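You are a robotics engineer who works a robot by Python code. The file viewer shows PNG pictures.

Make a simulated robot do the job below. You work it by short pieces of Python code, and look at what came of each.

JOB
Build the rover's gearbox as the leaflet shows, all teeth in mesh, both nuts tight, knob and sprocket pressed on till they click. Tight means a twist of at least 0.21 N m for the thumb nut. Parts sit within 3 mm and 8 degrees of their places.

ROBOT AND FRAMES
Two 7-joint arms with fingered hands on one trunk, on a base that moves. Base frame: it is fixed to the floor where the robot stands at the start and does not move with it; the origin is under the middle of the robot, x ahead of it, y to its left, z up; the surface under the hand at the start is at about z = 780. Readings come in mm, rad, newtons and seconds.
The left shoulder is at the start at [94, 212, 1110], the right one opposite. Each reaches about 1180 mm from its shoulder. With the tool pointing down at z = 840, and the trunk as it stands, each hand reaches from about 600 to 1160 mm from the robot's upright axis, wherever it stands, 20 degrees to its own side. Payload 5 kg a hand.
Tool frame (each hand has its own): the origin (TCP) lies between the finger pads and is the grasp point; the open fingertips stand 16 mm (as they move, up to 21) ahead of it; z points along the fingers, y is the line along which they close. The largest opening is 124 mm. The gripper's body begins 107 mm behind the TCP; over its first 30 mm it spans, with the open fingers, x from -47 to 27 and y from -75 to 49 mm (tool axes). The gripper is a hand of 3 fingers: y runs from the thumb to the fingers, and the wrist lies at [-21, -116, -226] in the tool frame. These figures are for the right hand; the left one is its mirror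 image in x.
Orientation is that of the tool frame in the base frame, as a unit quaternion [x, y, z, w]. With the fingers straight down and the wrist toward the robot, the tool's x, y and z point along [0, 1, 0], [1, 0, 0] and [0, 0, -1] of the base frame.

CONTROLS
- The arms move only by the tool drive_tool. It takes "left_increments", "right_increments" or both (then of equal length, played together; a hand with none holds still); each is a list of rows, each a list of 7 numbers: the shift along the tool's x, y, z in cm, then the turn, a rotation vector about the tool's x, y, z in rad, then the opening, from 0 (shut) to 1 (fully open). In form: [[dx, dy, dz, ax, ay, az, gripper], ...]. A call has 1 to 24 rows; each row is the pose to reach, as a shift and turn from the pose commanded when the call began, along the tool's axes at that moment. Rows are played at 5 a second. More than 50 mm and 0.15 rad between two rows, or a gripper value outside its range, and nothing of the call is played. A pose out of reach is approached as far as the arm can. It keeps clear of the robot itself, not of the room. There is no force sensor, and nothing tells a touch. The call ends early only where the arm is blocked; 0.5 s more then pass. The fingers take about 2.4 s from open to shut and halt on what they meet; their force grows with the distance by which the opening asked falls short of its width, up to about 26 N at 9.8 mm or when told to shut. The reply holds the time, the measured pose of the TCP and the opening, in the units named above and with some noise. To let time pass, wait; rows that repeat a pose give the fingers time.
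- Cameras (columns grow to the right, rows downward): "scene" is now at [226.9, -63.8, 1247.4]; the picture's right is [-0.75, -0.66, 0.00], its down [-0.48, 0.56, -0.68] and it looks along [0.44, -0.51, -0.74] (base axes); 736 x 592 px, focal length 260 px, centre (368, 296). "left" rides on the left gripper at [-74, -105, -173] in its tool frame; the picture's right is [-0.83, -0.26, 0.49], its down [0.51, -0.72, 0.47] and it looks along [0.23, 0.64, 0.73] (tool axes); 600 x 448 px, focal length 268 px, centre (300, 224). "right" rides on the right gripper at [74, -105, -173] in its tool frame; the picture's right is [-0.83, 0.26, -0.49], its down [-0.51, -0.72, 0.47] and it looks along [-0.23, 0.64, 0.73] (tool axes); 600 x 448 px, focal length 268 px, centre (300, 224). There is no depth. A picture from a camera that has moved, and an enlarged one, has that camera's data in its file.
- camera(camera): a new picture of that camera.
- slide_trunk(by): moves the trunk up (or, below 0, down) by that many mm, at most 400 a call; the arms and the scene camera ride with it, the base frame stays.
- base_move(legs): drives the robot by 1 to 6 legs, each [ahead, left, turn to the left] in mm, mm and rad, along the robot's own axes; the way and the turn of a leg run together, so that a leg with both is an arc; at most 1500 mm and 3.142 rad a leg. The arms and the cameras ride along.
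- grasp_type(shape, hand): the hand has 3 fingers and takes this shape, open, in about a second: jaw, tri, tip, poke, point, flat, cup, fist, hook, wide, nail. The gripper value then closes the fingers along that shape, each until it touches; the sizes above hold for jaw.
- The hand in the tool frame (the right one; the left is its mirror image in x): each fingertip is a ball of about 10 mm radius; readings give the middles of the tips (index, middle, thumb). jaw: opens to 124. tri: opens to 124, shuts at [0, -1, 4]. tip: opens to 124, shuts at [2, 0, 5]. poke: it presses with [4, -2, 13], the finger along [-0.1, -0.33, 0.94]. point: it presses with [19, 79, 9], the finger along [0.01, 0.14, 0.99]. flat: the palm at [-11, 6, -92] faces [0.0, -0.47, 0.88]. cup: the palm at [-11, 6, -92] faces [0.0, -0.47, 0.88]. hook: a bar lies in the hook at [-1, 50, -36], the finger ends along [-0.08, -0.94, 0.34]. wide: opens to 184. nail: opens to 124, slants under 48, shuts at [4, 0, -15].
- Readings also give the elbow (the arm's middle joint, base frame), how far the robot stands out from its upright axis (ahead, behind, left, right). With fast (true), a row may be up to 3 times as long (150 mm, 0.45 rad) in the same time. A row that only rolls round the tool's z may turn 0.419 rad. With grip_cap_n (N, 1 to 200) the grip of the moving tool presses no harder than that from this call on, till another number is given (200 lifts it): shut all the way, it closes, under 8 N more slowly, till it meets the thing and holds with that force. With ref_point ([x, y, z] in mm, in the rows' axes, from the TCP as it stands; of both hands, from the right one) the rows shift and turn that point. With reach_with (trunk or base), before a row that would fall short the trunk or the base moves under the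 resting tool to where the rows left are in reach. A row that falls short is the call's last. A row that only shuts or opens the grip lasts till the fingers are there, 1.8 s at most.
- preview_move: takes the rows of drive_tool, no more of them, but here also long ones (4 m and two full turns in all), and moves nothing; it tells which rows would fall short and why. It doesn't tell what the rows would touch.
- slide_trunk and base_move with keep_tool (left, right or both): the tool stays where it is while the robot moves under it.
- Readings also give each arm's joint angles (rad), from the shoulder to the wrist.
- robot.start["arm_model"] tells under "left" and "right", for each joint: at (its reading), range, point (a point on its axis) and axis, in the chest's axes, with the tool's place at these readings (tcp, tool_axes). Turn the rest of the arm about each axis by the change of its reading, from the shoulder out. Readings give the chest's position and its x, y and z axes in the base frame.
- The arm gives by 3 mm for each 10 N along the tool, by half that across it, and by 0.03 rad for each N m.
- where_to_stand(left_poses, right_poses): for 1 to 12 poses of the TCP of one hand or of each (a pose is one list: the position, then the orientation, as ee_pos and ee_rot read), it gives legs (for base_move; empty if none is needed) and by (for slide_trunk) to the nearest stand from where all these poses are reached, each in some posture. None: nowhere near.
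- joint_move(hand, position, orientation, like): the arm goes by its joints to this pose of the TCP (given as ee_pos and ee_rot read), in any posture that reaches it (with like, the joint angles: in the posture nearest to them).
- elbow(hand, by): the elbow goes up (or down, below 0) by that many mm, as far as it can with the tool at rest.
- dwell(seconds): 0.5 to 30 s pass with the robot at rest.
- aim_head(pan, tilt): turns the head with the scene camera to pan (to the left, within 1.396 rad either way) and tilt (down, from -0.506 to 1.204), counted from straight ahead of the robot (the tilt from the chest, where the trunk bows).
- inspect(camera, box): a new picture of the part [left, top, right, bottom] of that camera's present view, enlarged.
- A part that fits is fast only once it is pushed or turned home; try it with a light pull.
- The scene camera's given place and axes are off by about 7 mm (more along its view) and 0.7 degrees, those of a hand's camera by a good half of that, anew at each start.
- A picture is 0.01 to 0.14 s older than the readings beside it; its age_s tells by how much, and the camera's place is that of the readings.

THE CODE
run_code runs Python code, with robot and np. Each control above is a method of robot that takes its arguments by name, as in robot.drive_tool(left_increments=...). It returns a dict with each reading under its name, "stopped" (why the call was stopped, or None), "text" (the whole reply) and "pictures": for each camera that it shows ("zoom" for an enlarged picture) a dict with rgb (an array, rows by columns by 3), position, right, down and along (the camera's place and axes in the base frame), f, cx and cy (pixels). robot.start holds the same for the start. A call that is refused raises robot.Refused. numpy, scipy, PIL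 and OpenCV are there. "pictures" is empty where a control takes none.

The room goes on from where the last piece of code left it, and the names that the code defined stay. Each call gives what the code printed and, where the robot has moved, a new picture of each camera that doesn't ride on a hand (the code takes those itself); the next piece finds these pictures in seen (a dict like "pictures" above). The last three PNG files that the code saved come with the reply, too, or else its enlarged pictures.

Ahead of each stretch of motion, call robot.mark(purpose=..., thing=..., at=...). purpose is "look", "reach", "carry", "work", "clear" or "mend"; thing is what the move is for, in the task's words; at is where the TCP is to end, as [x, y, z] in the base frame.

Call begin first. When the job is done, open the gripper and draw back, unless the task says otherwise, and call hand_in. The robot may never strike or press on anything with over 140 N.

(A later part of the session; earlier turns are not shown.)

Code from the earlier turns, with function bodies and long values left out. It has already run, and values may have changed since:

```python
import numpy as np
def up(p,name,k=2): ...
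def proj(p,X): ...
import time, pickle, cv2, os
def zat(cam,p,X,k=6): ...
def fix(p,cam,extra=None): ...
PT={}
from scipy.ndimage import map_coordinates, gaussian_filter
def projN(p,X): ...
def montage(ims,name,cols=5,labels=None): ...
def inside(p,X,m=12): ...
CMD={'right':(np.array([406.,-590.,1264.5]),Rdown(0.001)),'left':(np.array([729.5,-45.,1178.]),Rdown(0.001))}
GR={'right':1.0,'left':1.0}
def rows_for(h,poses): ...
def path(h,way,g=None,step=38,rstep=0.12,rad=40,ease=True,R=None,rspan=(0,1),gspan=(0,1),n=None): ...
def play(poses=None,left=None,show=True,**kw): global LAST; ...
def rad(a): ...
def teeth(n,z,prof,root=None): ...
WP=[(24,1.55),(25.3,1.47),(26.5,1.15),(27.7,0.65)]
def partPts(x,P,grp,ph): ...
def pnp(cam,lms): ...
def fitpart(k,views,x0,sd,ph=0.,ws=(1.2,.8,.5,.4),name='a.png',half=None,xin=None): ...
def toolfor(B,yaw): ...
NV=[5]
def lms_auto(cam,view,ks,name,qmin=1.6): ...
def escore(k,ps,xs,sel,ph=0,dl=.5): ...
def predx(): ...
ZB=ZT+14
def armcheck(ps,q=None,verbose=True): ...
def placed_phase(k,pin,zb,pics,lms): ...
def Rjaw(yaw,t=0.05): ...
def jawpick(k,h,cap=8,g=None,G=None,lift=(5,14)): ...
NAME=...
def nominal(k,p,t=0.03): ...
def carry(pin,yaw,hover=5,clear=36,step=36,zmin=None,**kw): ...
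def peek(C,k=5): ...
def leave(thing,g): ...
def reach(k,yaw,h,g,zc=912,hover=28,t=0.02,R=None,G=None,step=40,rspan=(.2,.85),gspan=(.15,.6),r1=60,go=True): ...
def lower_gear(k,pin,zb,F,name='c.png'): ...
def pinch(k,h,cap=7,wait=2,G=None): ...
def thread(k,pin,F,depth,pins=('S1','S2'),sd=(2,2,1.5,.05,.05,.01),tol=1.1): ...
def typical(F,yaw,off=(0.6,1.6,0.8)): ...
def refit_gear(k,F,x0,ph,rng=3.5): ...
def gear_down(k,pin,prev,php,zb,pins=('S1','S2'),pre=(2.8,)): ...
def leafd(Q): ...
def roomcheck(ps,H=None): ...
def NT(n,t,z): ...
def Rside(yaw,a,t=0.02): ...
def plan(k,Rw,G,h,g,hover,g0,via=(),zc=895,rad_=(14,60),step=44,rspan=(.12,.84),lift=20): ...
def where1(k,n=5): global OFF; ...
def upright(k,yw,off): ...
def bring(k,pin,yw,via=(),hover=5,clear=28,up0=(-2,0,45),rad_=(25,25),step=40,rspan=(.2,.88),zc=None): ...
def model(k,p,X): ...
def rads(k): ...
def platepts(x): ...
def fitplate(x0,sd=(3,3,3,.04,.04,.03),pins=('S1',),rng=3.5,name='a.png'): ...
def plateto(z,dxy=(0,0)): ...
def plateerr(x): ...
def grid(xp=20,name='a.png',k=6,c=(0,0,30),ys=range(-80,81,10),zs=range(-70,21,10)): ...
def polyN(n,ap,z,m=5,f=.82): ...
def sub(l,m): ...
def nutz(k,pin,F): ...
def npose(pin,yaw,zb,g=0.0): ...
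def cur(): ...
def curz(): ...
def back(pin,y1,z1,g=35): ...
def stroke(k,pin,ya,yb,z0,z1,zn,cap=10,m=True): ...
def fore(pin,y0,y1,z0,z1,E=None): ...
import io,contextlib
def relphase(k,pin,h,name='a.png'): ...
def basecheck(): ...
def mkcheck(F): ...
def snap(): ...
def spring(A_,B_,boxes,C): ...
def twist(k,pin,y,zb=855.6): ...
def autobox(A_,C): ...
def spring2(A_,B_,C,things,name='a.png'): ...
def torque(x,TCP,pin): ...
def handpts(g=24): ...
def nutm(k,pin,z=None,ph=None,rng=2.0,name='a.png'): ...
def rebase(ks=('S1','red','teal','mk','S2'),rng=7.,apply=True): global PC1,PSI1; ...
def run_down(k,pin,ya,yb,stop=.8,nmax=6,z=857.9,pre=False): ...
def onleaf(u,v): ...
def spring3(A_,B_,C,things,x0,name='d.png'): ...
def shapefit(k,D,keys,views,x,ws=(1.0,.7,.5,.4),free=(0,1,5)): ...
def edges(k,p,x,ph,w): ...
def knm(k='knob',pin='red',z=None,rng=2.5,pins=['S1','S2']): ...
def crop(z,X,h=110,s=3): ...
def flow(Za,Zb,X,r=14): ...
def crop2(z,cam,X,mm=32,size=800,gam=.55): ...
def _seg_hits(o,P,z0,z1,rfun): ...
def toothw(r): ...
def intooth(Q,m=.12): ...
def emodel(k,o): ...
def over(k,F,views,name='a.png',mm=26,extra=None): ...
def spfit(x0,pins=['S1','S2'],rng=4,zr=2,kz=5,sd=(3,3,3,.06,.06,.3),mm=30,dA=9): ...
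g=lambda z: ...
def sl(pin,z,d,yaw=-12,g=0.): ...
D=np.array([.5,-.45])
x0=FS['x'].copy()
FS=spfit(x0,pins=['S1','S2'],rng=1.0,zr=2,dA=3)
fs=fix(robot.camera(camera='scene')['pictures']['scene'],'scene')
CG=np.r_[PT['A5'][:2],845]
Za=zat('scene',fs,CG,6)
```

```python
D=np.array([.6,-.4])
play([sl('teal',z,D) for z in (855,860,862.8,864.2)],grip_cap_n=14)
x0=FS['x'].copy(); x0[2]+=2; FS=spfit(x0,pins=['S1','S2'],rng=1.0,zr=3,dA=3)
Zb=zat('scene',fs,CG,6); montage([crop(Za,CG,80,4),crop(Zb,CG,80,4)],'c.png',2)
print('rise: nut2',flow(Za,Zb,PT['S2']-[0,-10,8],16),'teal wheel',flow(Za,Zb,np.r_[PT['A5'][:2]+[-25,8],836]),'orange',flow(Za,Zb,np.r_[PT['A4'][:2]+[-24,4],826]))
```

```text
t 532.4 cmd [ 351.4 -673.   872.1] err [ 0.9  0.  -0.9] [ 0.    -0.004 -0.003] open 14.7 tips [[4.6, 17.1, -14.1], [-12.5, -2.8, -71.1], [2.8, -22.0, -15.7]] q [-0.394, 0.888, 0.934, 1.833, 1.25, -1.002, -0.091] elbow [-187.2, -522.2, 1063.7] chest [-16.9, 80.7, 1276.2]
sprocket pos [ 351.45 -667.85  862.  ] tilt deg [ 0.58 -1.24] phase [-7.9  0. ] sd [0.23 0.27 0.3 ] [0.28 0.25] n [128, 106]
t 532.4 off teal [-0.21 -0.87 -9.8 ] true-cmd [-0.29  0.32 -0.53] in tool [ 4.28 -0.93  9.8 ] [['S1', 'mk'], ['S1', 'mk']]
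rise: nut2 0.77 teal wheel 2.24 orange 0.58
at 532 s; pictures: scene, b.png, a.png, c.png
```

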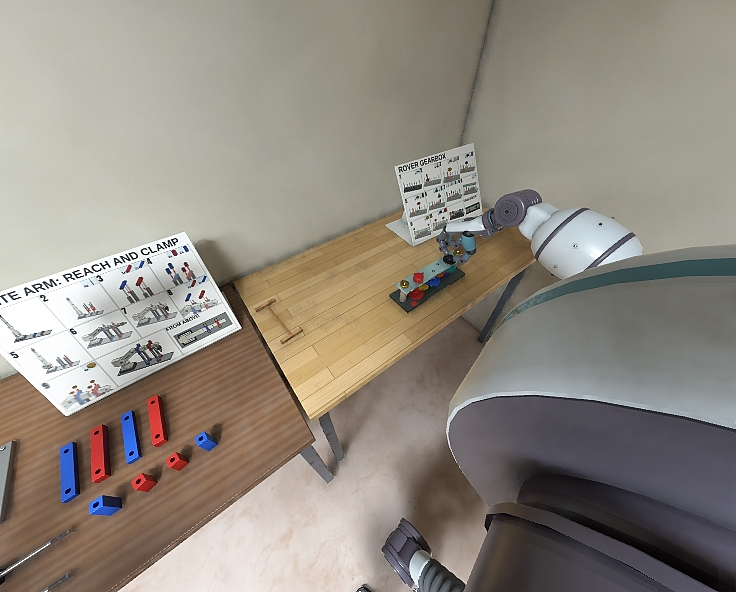

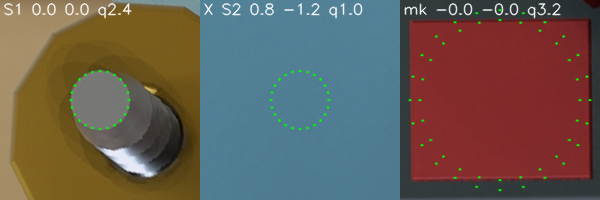

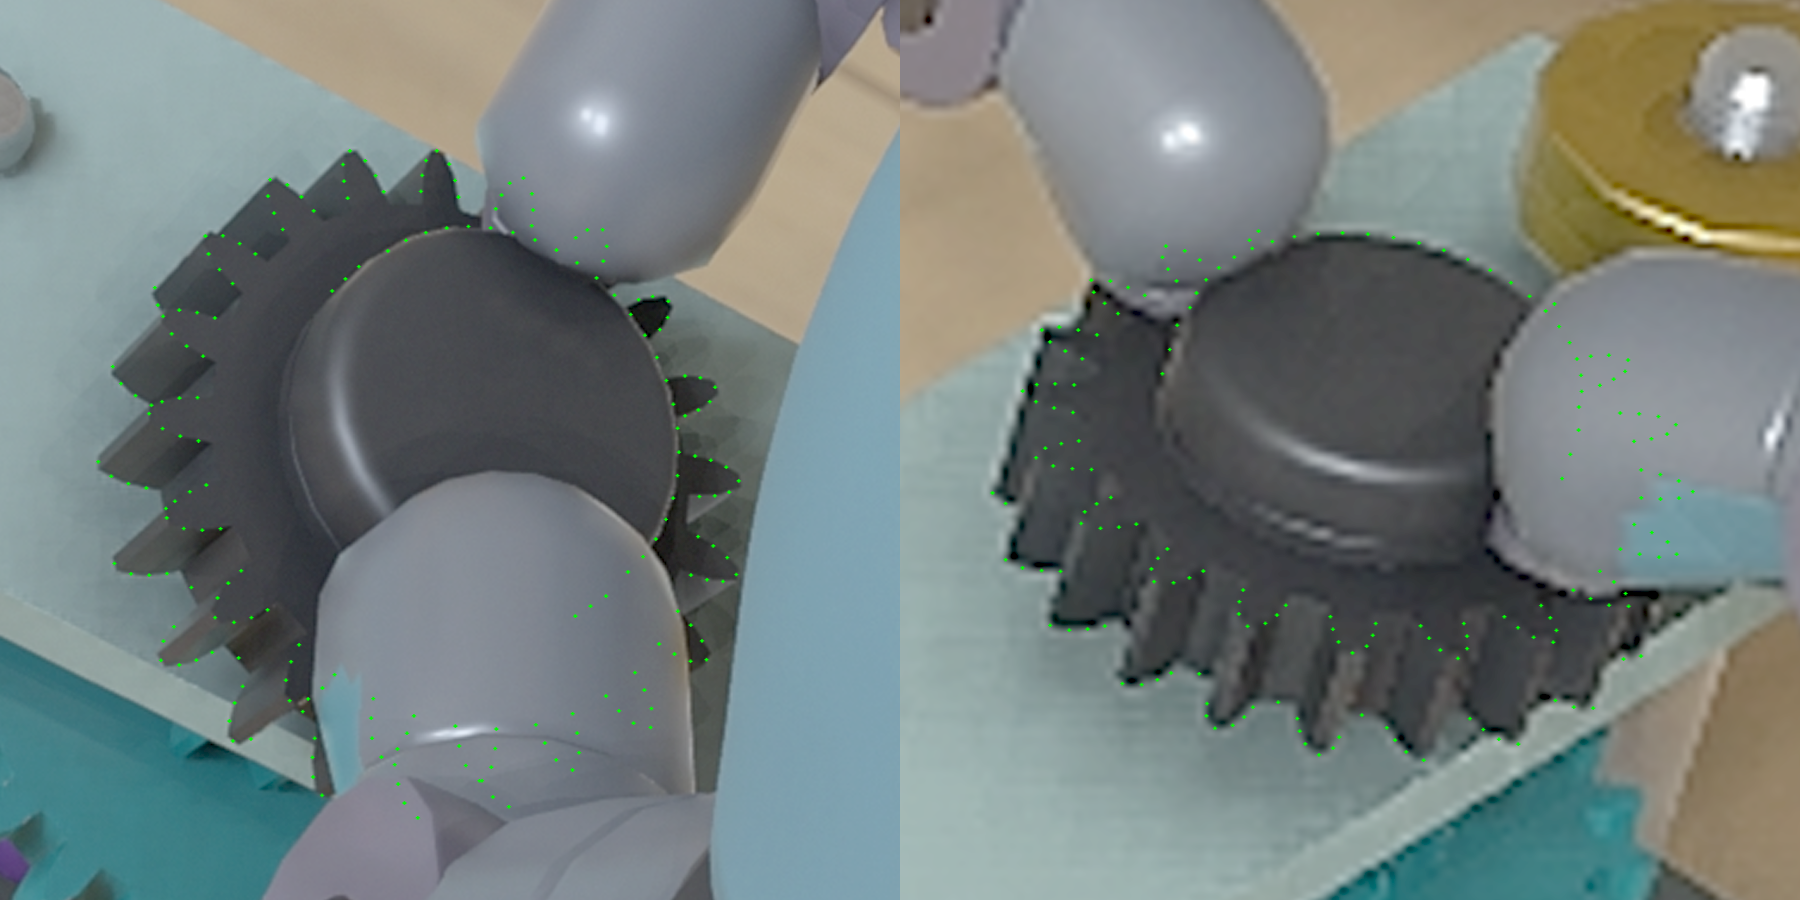

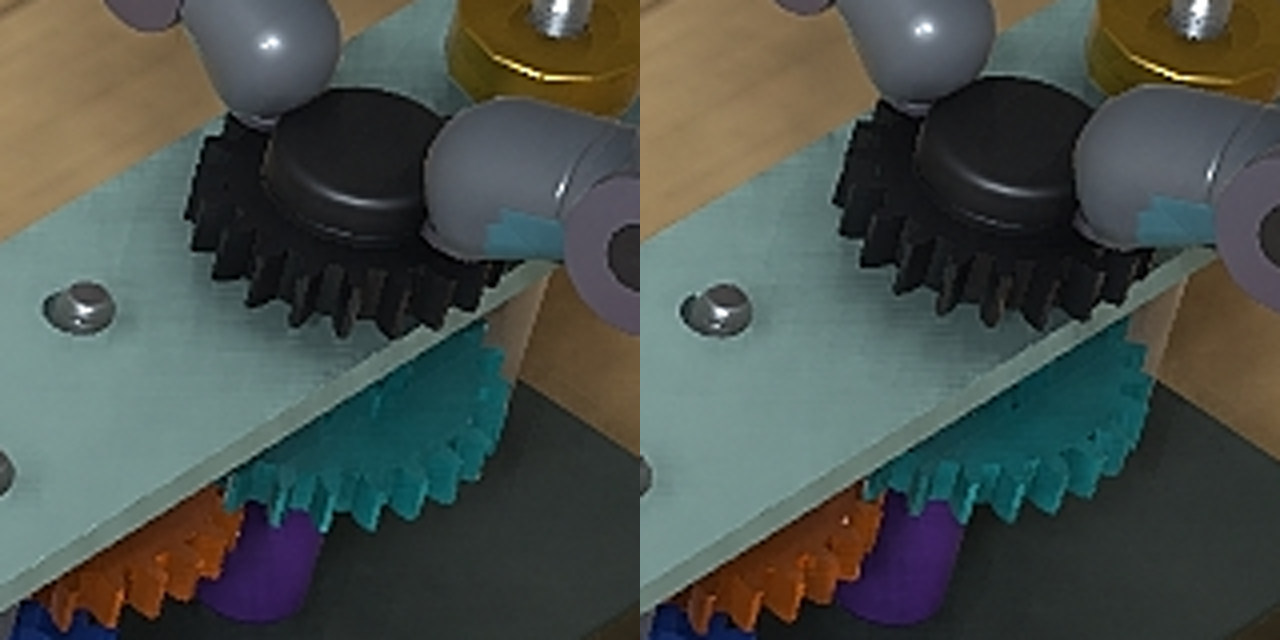

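```python
play([sl('teal',z,D) for z in (862,859.6,858.8)],grip_cap_n=14,show=False)
T,R=CMD['right']; Te=T+np.array([-95,-25,130.])
robot.mark(purpose='clear',thing=NAME['sprocket'],at=Te.tolist())
sv=GR['right']; GR['right']=36/124
ps=path('right',[T+[0,0,60],Te],g=1.0,rad=40,step=32,gspan=(.15,1)); GR['right']=sv
print(np.array([np.r_[q[0],q[2]*124] for q in ps]).round(0)); w,l=roomcheck(ps); c=armcheck(ps)
pv=robot.preview_move(right_increments=rows_for('right',[(T,R,36/124)]+ps))['text']; print(pv)
play([(T,R,36/124)],show=False)
FS=spfit(np.r_[PT['teal'][:2],860,0,0,FS['x'][5]],pins=['S1','S2'],rng=1.0,zr=2,dA=3)
if w>8 and l>12 and c>15 and 'every row' in pv: play(ps)
```

```text
[[ 351. -673.  883.   36.]
 [ 349. -674.  908.   45.]
 [ 336. -677.  935.   63.]
 [ 313. -683.  955.   82.]
 [ 289. -689.  973.   99.]
 [ 269. -695.  987.  114.]
 [ 256. -698.  997.  124.]]
wall (np.float64(369.9), 1, 12) leaflet (np.float64(186.8), 0, 12)
arm clearance (85, 0) end elbow [-238. -501. 1080.] q [-0.5   0.81  1.31  1.91  1.41 -1.27 -0.19]
every row is in reach
right fingertips at the last pose, as now bent (base frame): [[274.0, -697.0, 1012.0], [248.0, -713.0, 1067.0], [235.0, -691.0, 1012.0]]
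sprocket pos [ 352.39 -667.99  859.82] tilt deg [ 0.21 -0.11] phase [-8.2  0. ] sd [0.23 0.29 0.3 ] [0.23 0.22] n [139, 134]
t 534.7 off teal [  0.72  -1.01 -11.98] true-cmd [-0.38  0.81  1.94] in tool [3.92 0.22 9.06] [['S1', 'mk'], ['S1', 'mk']]
t 536.6 cmd [ 256.4 -698.   996.7] err [0.2 1.  0.2] [-0.001 -0.008 -0.001] open 67.9 tips [[-0.3, 47.0, 5.3], [-13.1, -3.7, -57.0], [0.0, -47.9, 2.6]] q [-0.499, 0.803, 1.321, 1.916, 1.412, -1.271, -0.194] elbow [-236.8, -503.0, 1074.1] chest [-16.5, 80.1, 1276.0]
at 537 s; pictures: scene, b.png, a.png
```

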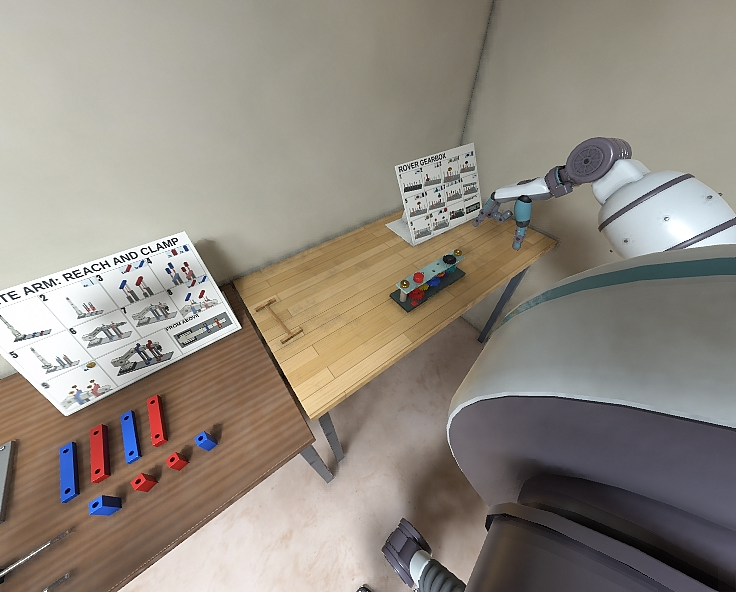

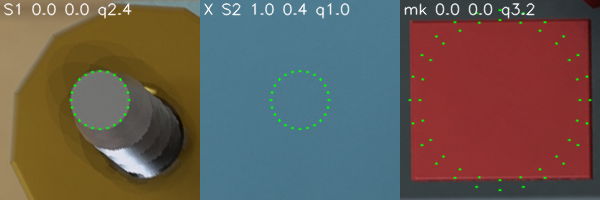

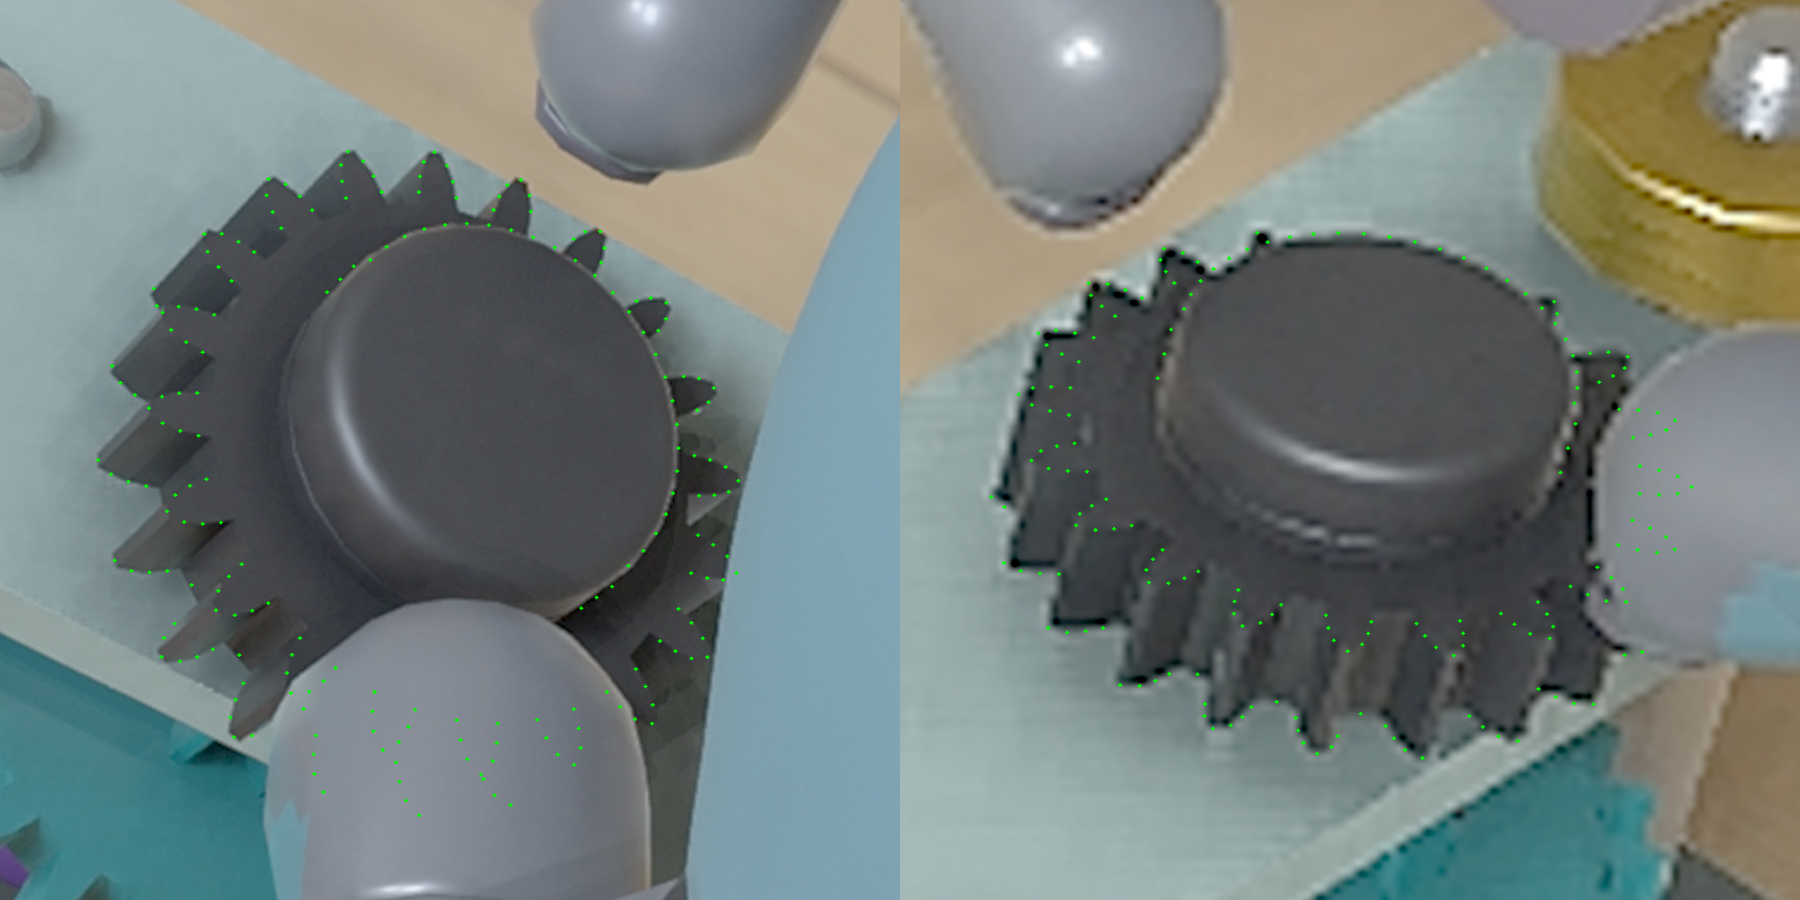

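```python
print(robot.camera(camera='right').get('right_opening'))
fs=robot.camera(camera='scene')['pictures']['scene']; fr=robot.camera(camera='right')['pictures']['right']
C=np.r_[(PT['S1'][:2]+PT['S2'][:2])/2,835]
zs=zat('scene',fix(fs,'scene'),C,7); zr=zat('right',fix(fr,'right'),C,2)
montage([cv2.resize(zs['rgb'],(1100,885),interpolation=cv2.INTER_CUBIC),cv2.resize(zr['rgb'],(1185,885),interpolation=cv2.INTER_CUBIC)],'c.png',2)
f2,lr=lms_auto('right','fin_r',['S1','S2','mk'],None); f3,ls=lms_auto('scene','fin_s',['S1','S2','mk'],None); print([o[0] for o in lr],[o[0] for o in ls])
ims=[]
for k,pin,lev in (('red','A1',0),('yellow','A2',1),('blue','A3',2),('orange','A4',3),('teal','A5',4)):
    X=np.r_[PT[pin][:2],ZB+9.3*lev]; V=[('right',zat('right',fix(f2,'right'),X+[-10,0,6],6),lr),('scene',zat('scene',fix(f3,'scene'),X,6),ls)]; pp=[]
    for c,z,l in V:
        p=fix(z,c,pnp(c,l)[0]); p['sm']=gaussian_filter(z['rgb'].astype(np.float32),(.9,.9,0)); pp.append(p)
    g=np.stack(np.meshgrid(np.arange(-3,9.1,.25),np.arange(0,1,1/14)*2*np.pi/26),-1).reshape(-1,2)
    xs=np.c_[np.tile(X[:2],(len(g),1)),X[2]+g[:,0],np.zeros((len(g),2)),g[:,1]]
    s=escore(k,pp,xs,lambda P:(abs(P[:,2]-8)<.1)&(P[:,0]<-8),dl=.4); xb=xs[s.argmax()]
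    print(k,'height over its level %.2f'%(xb[2]-X[2]),'score %.2f of median %.2f'%(s.max(),np.median(s)))
    for p,(c,z,l) in zip(pp,V):
        u=proj(p,X+[-10,0,8]); hw=34*p['f']/((X-p['position'])@p['along']); sc=200/hw
        M=np.array([[sc,0,200-sc*(u[0]-.5)],[0,sc,200-sc*(u[1]-.5)]]); im=cv2.warpAffine(z['rgb'],M,(400,400),flags=cv2.INTER_CUBIC); im=(255*(im/255.)**.7).astype(np.uint8)
        P=teeth(26,8,WP,23.5)[0]; P=P[P[:,0]<-2]
        for a in projN(p,partPts(xb,P,np.zeros(len(P),int),0.)): cv2.circle(im,tuple(((a-u)*sc*16+200*16).astype(int).tolist()),10,(255,255,255),-1,cv2.LINE_AA,4)
        ims.append(im)
montage(ims[0::2]+ims[1::2],'b.png',5)
for k,pin in (('nut1','S1'),('nut2','S2')): relphase(k,pin,.15)
```

```text
None
['S1', 'S2', 'mk'] ['S1', 'mk']
red height over its level 0.00 score 11.93 of median 5.64
yellow height over its level -0.75 score 8.02 of median 2.98
blue height over its level -0.75 score 10.72 of median 4.95
orange height over its level -2.75 score 3.91 of median 1.95
teal height over its level -1.25 score 7.98 of median 4.01
t 536.6 hand yaw -12.1 nut phase 14.5 (fit 14.0) in hand 26.6 h 0.11 xy [-0.14  0.16] tool [234.4  90.4 157.5] open 67.9 contrast 1.39 [['S1', 'S2', 'mk'], ['S1', 'mk']]
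t 536.6 hand yaw -12.1 nut phase 4.5 (fit 3.3) in hand 16.6 h 0.12 xy [-0.03 -0.02] tool [ -9.3  91.4 144.5] open 67.9 contrast 1.27 [['S1', 'S2', 'mk'], ['S1', 'mk']]
at 567 s; pictures: b.png, a.png
```

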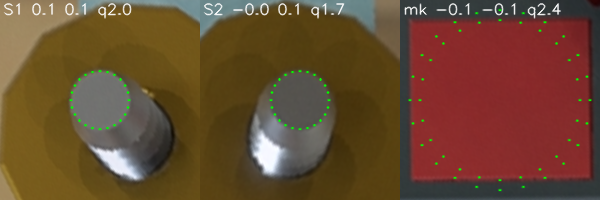

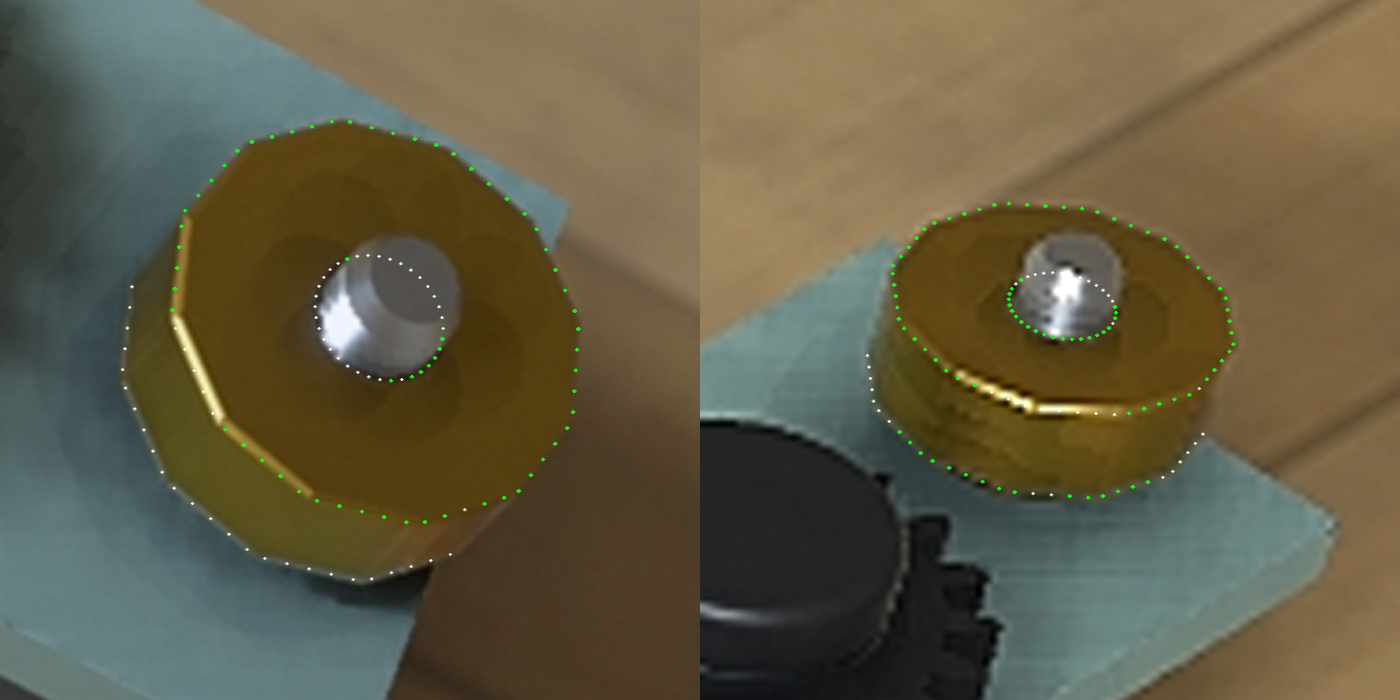

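```python
fs=robot.camera(camera='scene')['pictures']['scene']; fr=robot.camera(camera='right')['pictures']['right']
zn=zat('scene',fix(fs,'scene'),PT['S1'],6)
cands=[(n,v) for n,v in globals().items() if isinstance(v,dict) and 'pics' in v and 'lms' in v and len(v['pics'])>1]
out=[];lab=[]
for n,v in cands+[('now',dict(pics=(None,zn),lms=(None,ls)))]:
    z=v['pics'][1]
    try:
        if not inside(fix(z,'scene'),PT['S1'],18): continue
        x=np.r_[PT['S1'][:2],855.65,0,0,rad(12)]
        with contextlib.redirect_stdout(io.StringIO()): G=fitpart('nut1',[('scene',z,v['lms'][1])],x,(3,3,.3,.003,.003,.5),ws=(2,1.2,.8,.5,.4),name=None)
        print(n,v['lms'][1][0][2] if v['lms'][1] else None,G['x'][:3].round(1),np.degrees(G['x'][5]).round(1))
        out.append(crop2(z,'scene',G['x'][:3]+[0,0,9],20,360,.8)); lab.append(n)
    except Exception as e: print(n,'ERR',e)
montage(out,'a.png',5,lab)
montage(ims[0::2]+ims[1::2],'b.png',5)
zs=zat('scene',fix(fs,'scene'),C,7); zr=zat('right',fix(fr,'right'),C,2)
montage([cv2.resize(zs['rgb'],(1000,804),interpolation=cv2.INTER_CUBIC),cv2.resize(zr['rgb'],(1000,747),interpolation=cv2.INTER_CUBIC)],'c.png',2)
print(NV)
```

```text
F scene141 [ 398.7 -479.2  855.6] 13.8
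S scene49 [ 398.6 -479.1  855.6] 12.0
G scene158 [ 398.8 -479.1  855.6] 14.1
F1 scene112 [ 398.6 -480.1  855.6] 11.6
SK scene143 [ 398.7 -479.3  855.6] 13.7
FK scene144 [ 398.7 -479.2  855.6] 14.1
FK2 scene153 [ 398.8 -479.2  855.6] 14.2
FS scene164 [ 398.8 -479.2  855.6] 14.4
now fin_s [ 398.7 -479.2  855.6] 13.7
[166]
at 573 s; pictures: a.png, b.png, c.png
```

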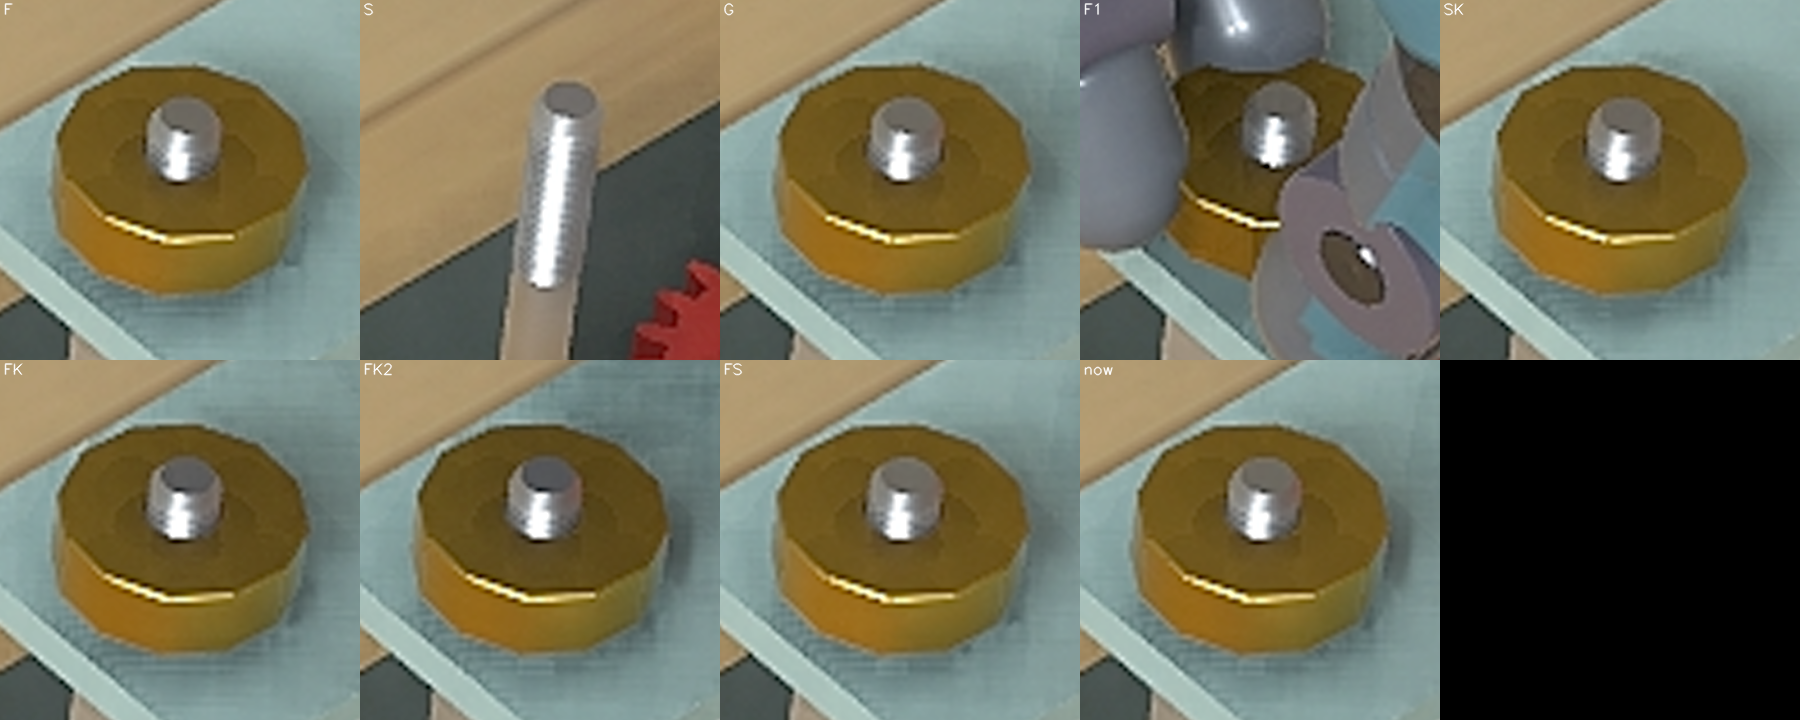

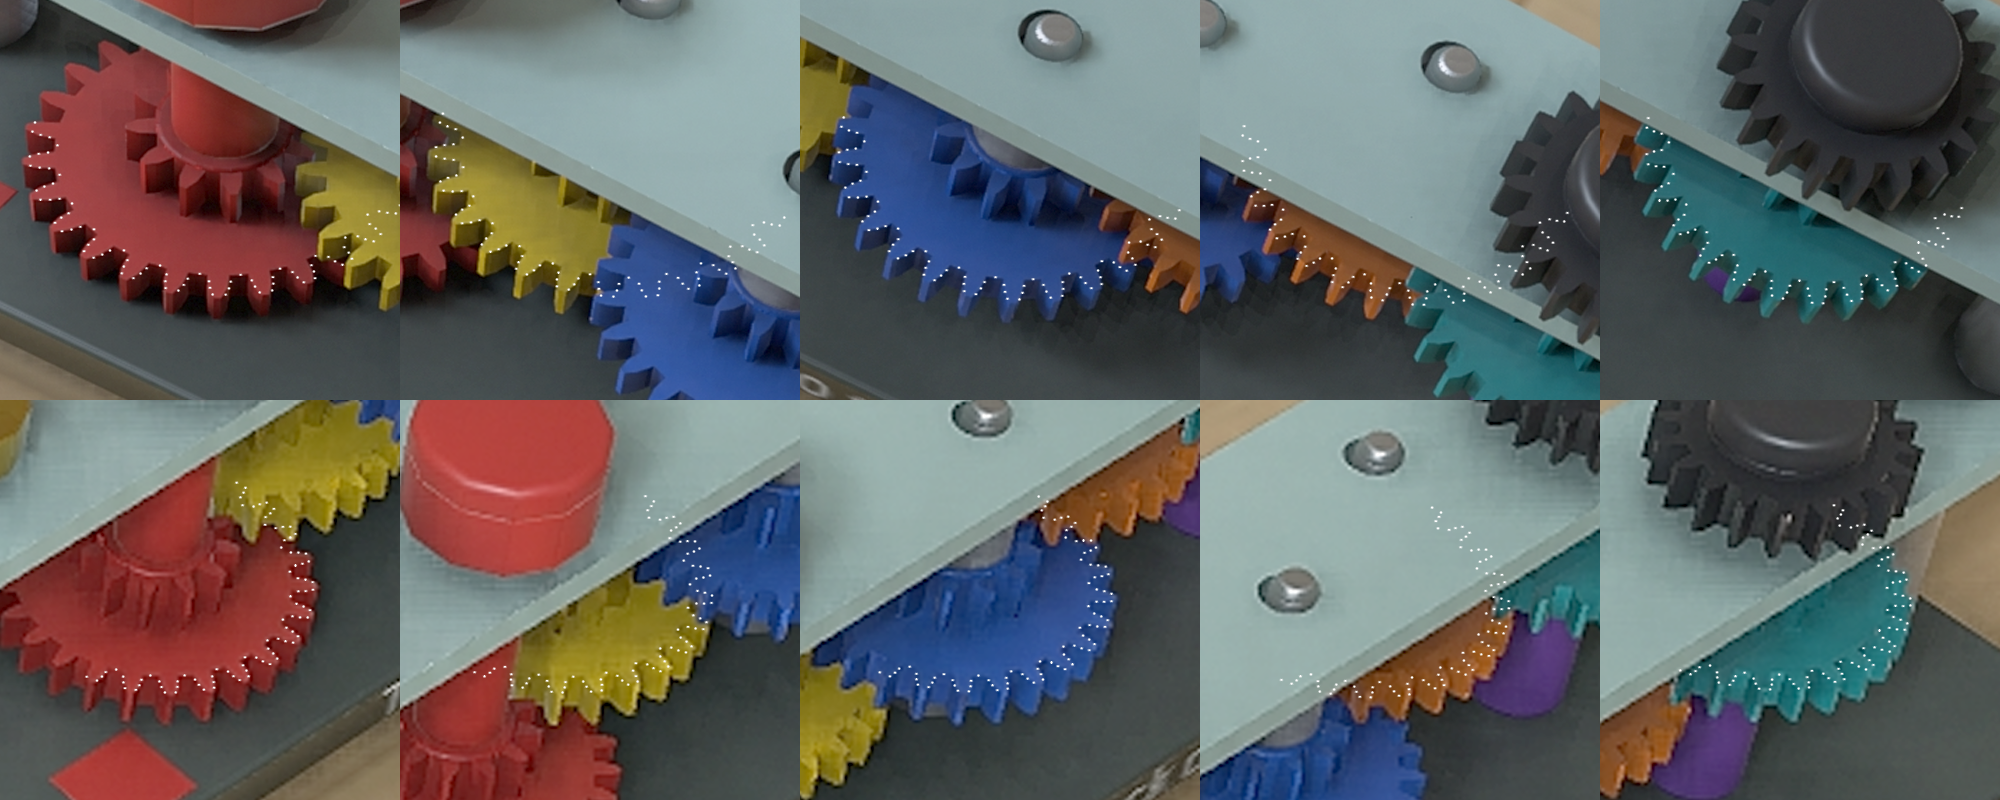

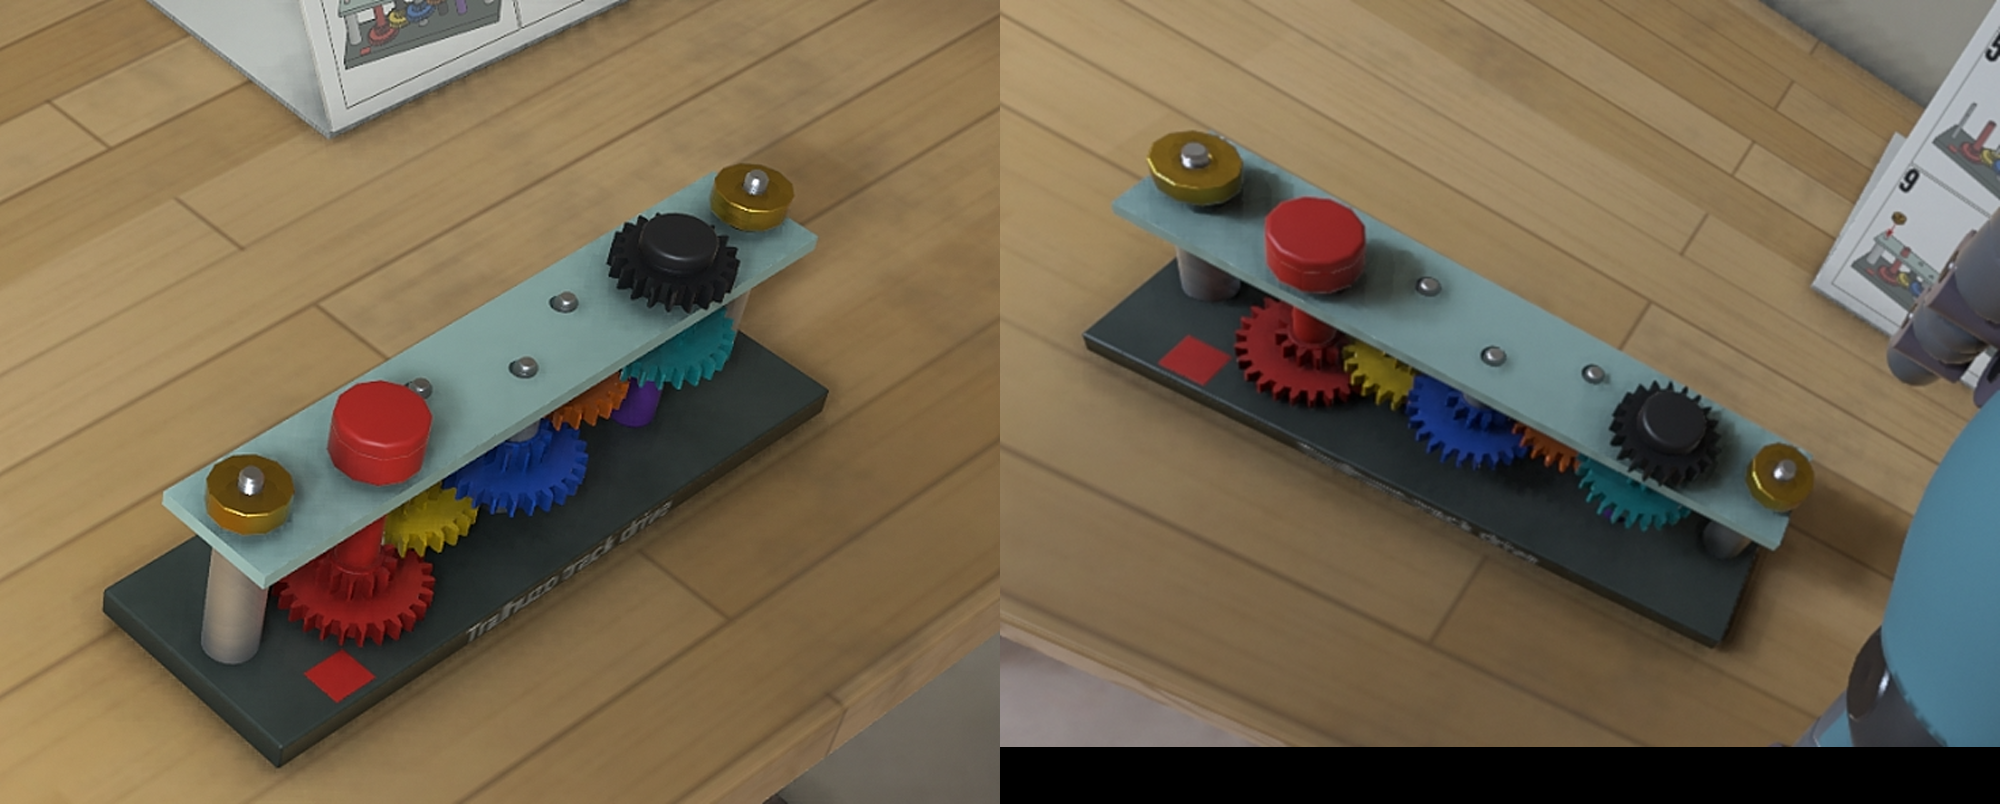

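```python
za=zat('scene',fix(fs,'scene'),C,6); ra=robot.camera(camera='right')['pictures']['right']
r=robot.dwell(seconds=0.6); print({k:r[k] for k in ('time_s','right_opening','right_fingertips','right_ee_pos','left_opening','left_ee_pos')})
zb=zat('scene',fix(fs,'scene'),C,6); rb=robot.camera(camera='right')['pictures']['right']
gy=lambda z:cv2.cvtColor(z['rgb'],cv2.COLOR_RGB2GRAY)
montage([np.stack([gy(za),gy(zb),gy(zb)],-1),np.stack([gy(ra),gy(rb),gy(rb)],-1)],'a.png',2)
print(r['text'])
```

```text
{'time_s': 576.3, 'right_opening': 113.7, 'right_fingertips': [[0.7, 67.5, 4.7], [-13.1, -3.7, -57.0], [0.0, -72.2, 2.4]], 'right_ee_pos': [256.3, -696.9, 996.5], 'left_opening': 123.5, 'left_ee_pos': [640.2, 230.3, 1110.8]}
time_s: 576.3
left_ee_pos: [640.2, 230.3, 1110.8]
left_ee_rot: [0.707, 0.707, 0.002, 0.0]
left_opening: 123.5
left_shape: jaw
left_fingertips: [[-9.6, 71.2, 4.0], [16.1, 72.3, 5.0], [-0.4, -71.7, 2.2]]
left_joint angles: [1.569, 0.754, -0.873, 2.08, 0.864, -1.745, 0.984]
left_elbow: [342.9, 600.7, 1132.3]
right_ee_pos: [256.3, -696.9, 996.5]
right_ee_rot: [0.778, 0.628, 0.03, -0.006]
right_opening: 113.7
right_shape: nail
right_fingertips: [[0.7, 67.5, 4.7], [-13.1, -3.7, -57.0], [0.0, -72.2, 2.4]]
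right_joint angles: [-0.499, 0.803, 1.321, 1.916, 1.412, -1.271, -0.192]
right_elbow: [-236.6, -498.9, 1076.4]
trunk travel left (down, up): [-460.0, 104.0]
robot x, y, heading: [-63.2, 82.3, 0.002]
stands out: [799.0, 266.0, 612.0, 841.0]
chest position: [-16.4, 80.1, 1276.0]
chest axes: [[0.9082, 0.0022, -0.4186], [-0.0024, 1.0, 0.0], [0.4186, 0.001, 0.9082]]
head pan, tilt: [-0.853, 0.829]
at 578 s; pictures: scene, a.png
```

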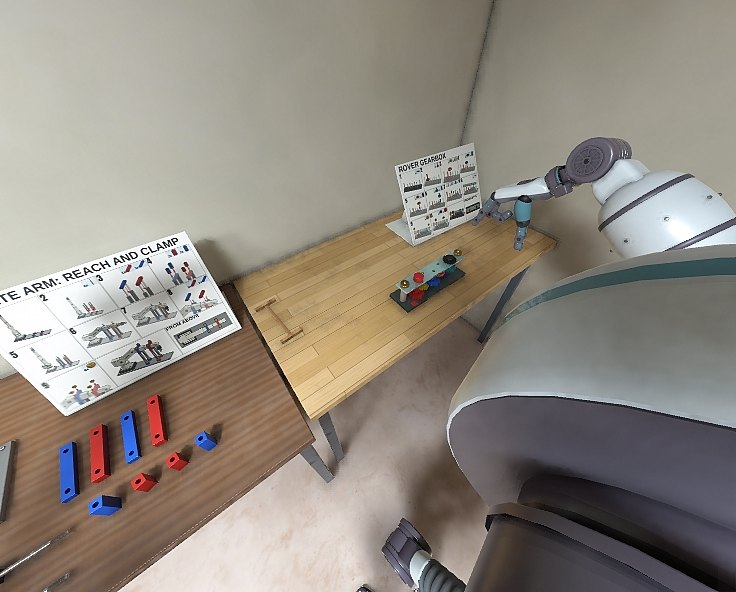

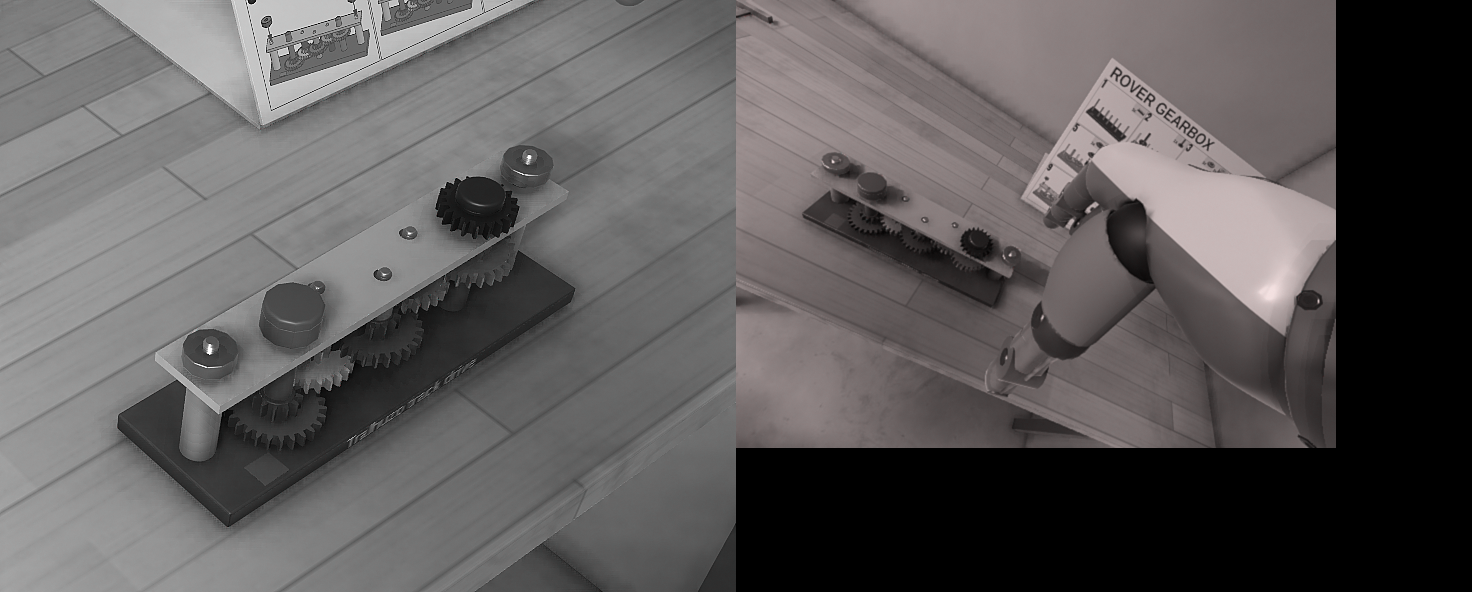

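```python
FSe=spfit(np.r_[PT['teal'][:2],859.9,0,0,FS['x'][5]],pins=['S1','S2'],rng=1.0,zr=2,dA=9,kz=6)
FKe=knm(z=859.7,rng=2)
up(robot.camera(camera='scene')['pictures']['scene'],'c.png')
```

```text
sprocket pos [ 352.14 -667.35  860.31] tilt deg [0.28 0.31] phase [-8.3  0. ] sd [0.21 0.21 0.29] [0.21 0.19] n [182, 166]
t 536.6 off teal [  0.47  -0.37 -11.49] true-cmd [-1.16  1.76  1.47] in tool [ 41.09  84.81 142.66] [['S1', 'S2', 'mk'], ['S1', 'mk']]
t 536.6 off [ -0.04   0.29 -11.85] tilt [-0.4  0.1] ph -8.6 true-cmd [-0.87  1.83  1.04] in tool [184.66  83.32 150.21] [['S1', 'S2', 'mk'], ['S1', 'mk']] phase [-8.6  0. ] sd [0.16 0.12 0.21] [0.27 0.25] n [76, 87]
at 593 s; pictures: b.png, a.png, c.png
```

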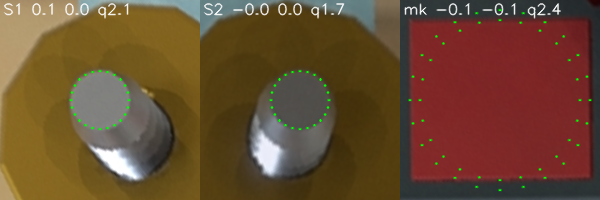

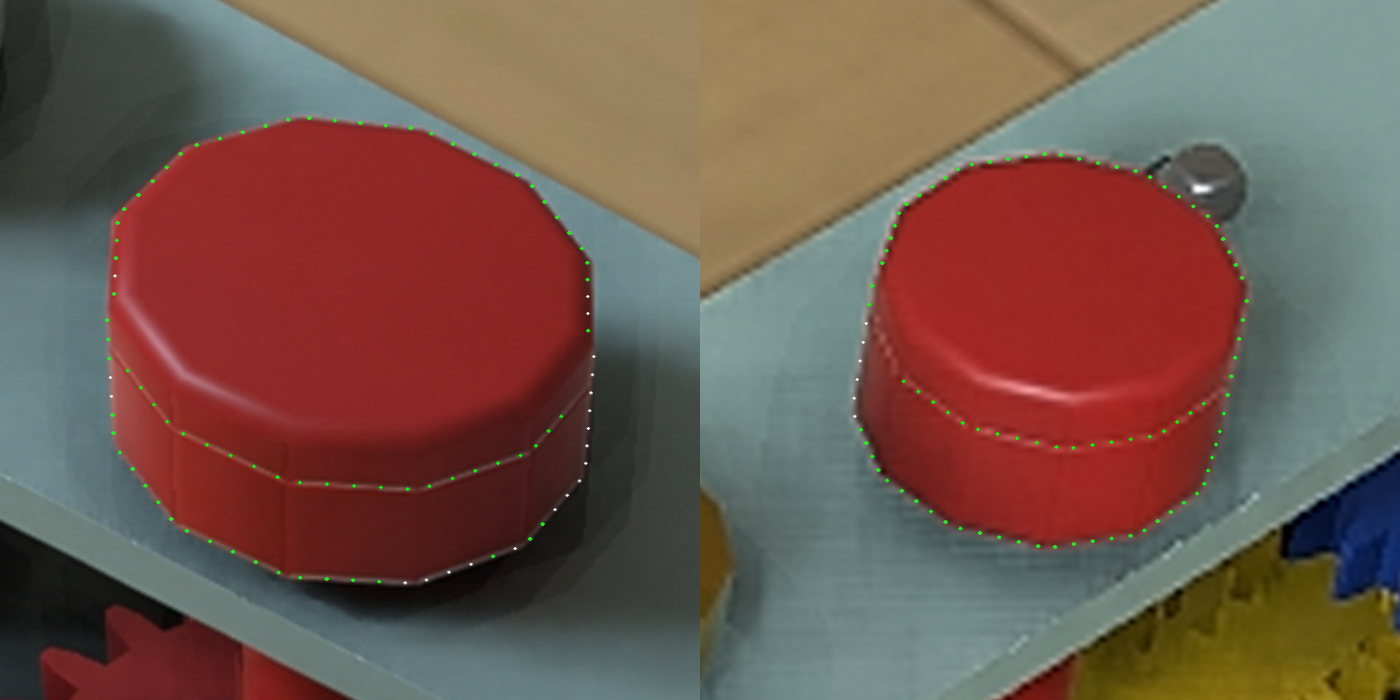

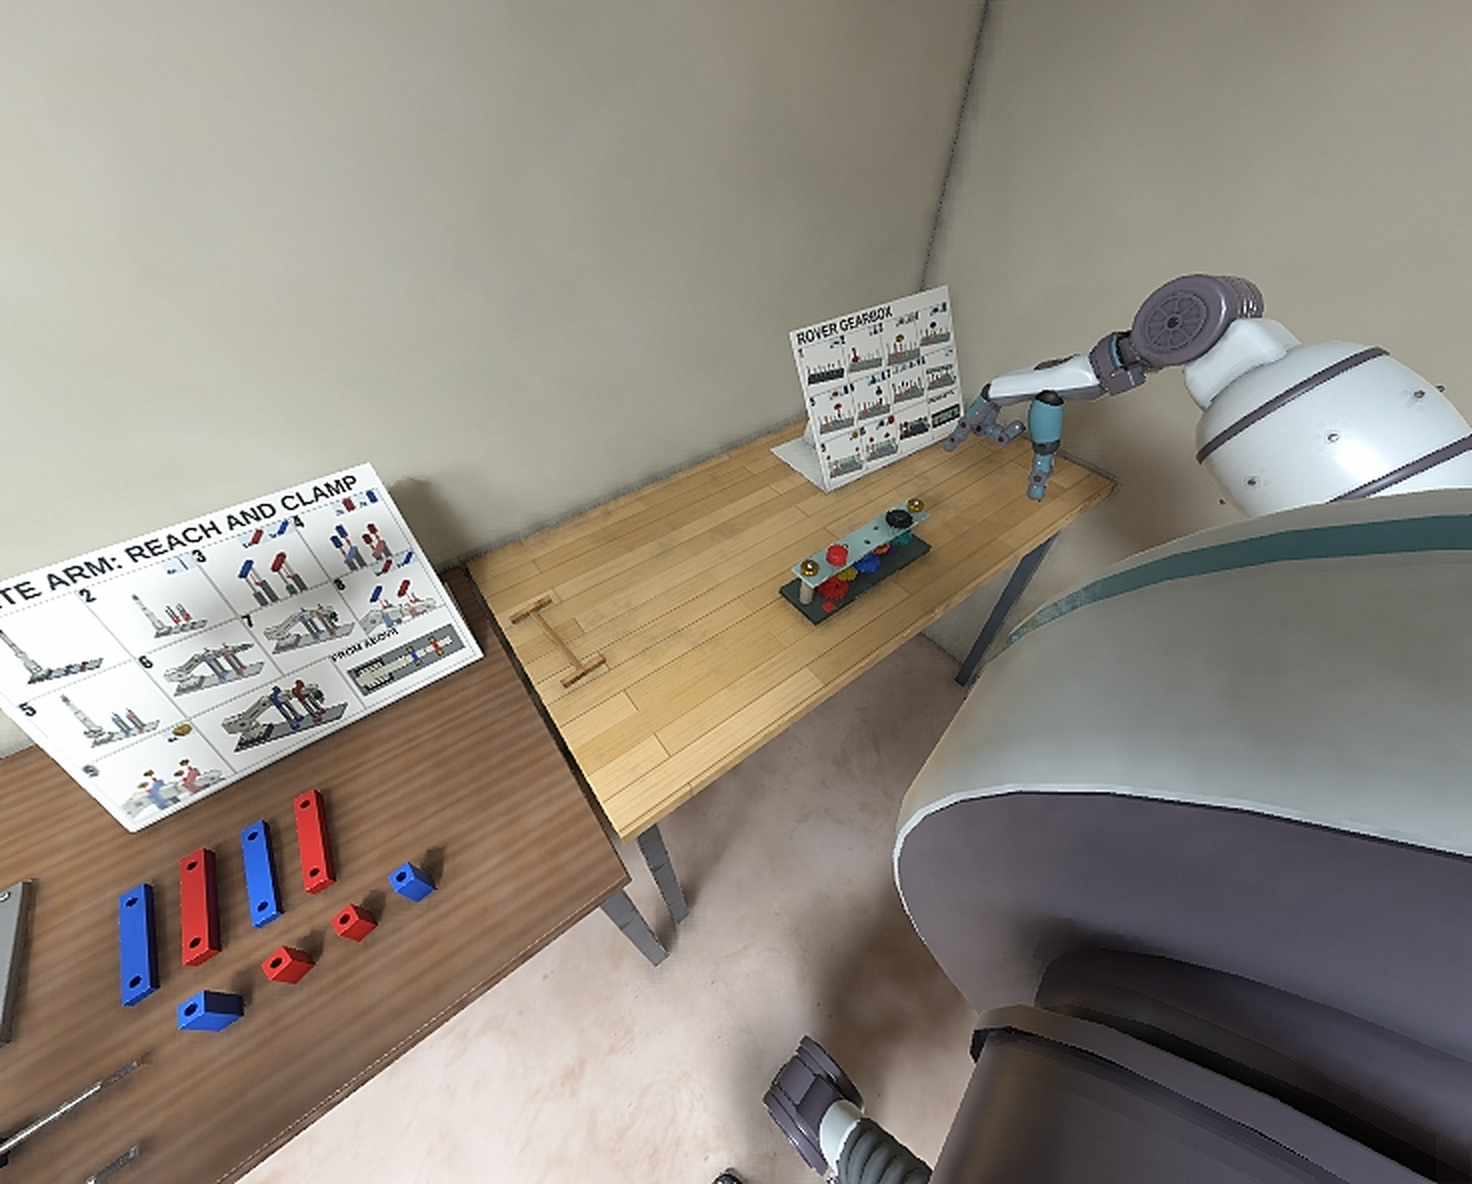

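Request:
hand_in()

```text
Handed in.
```

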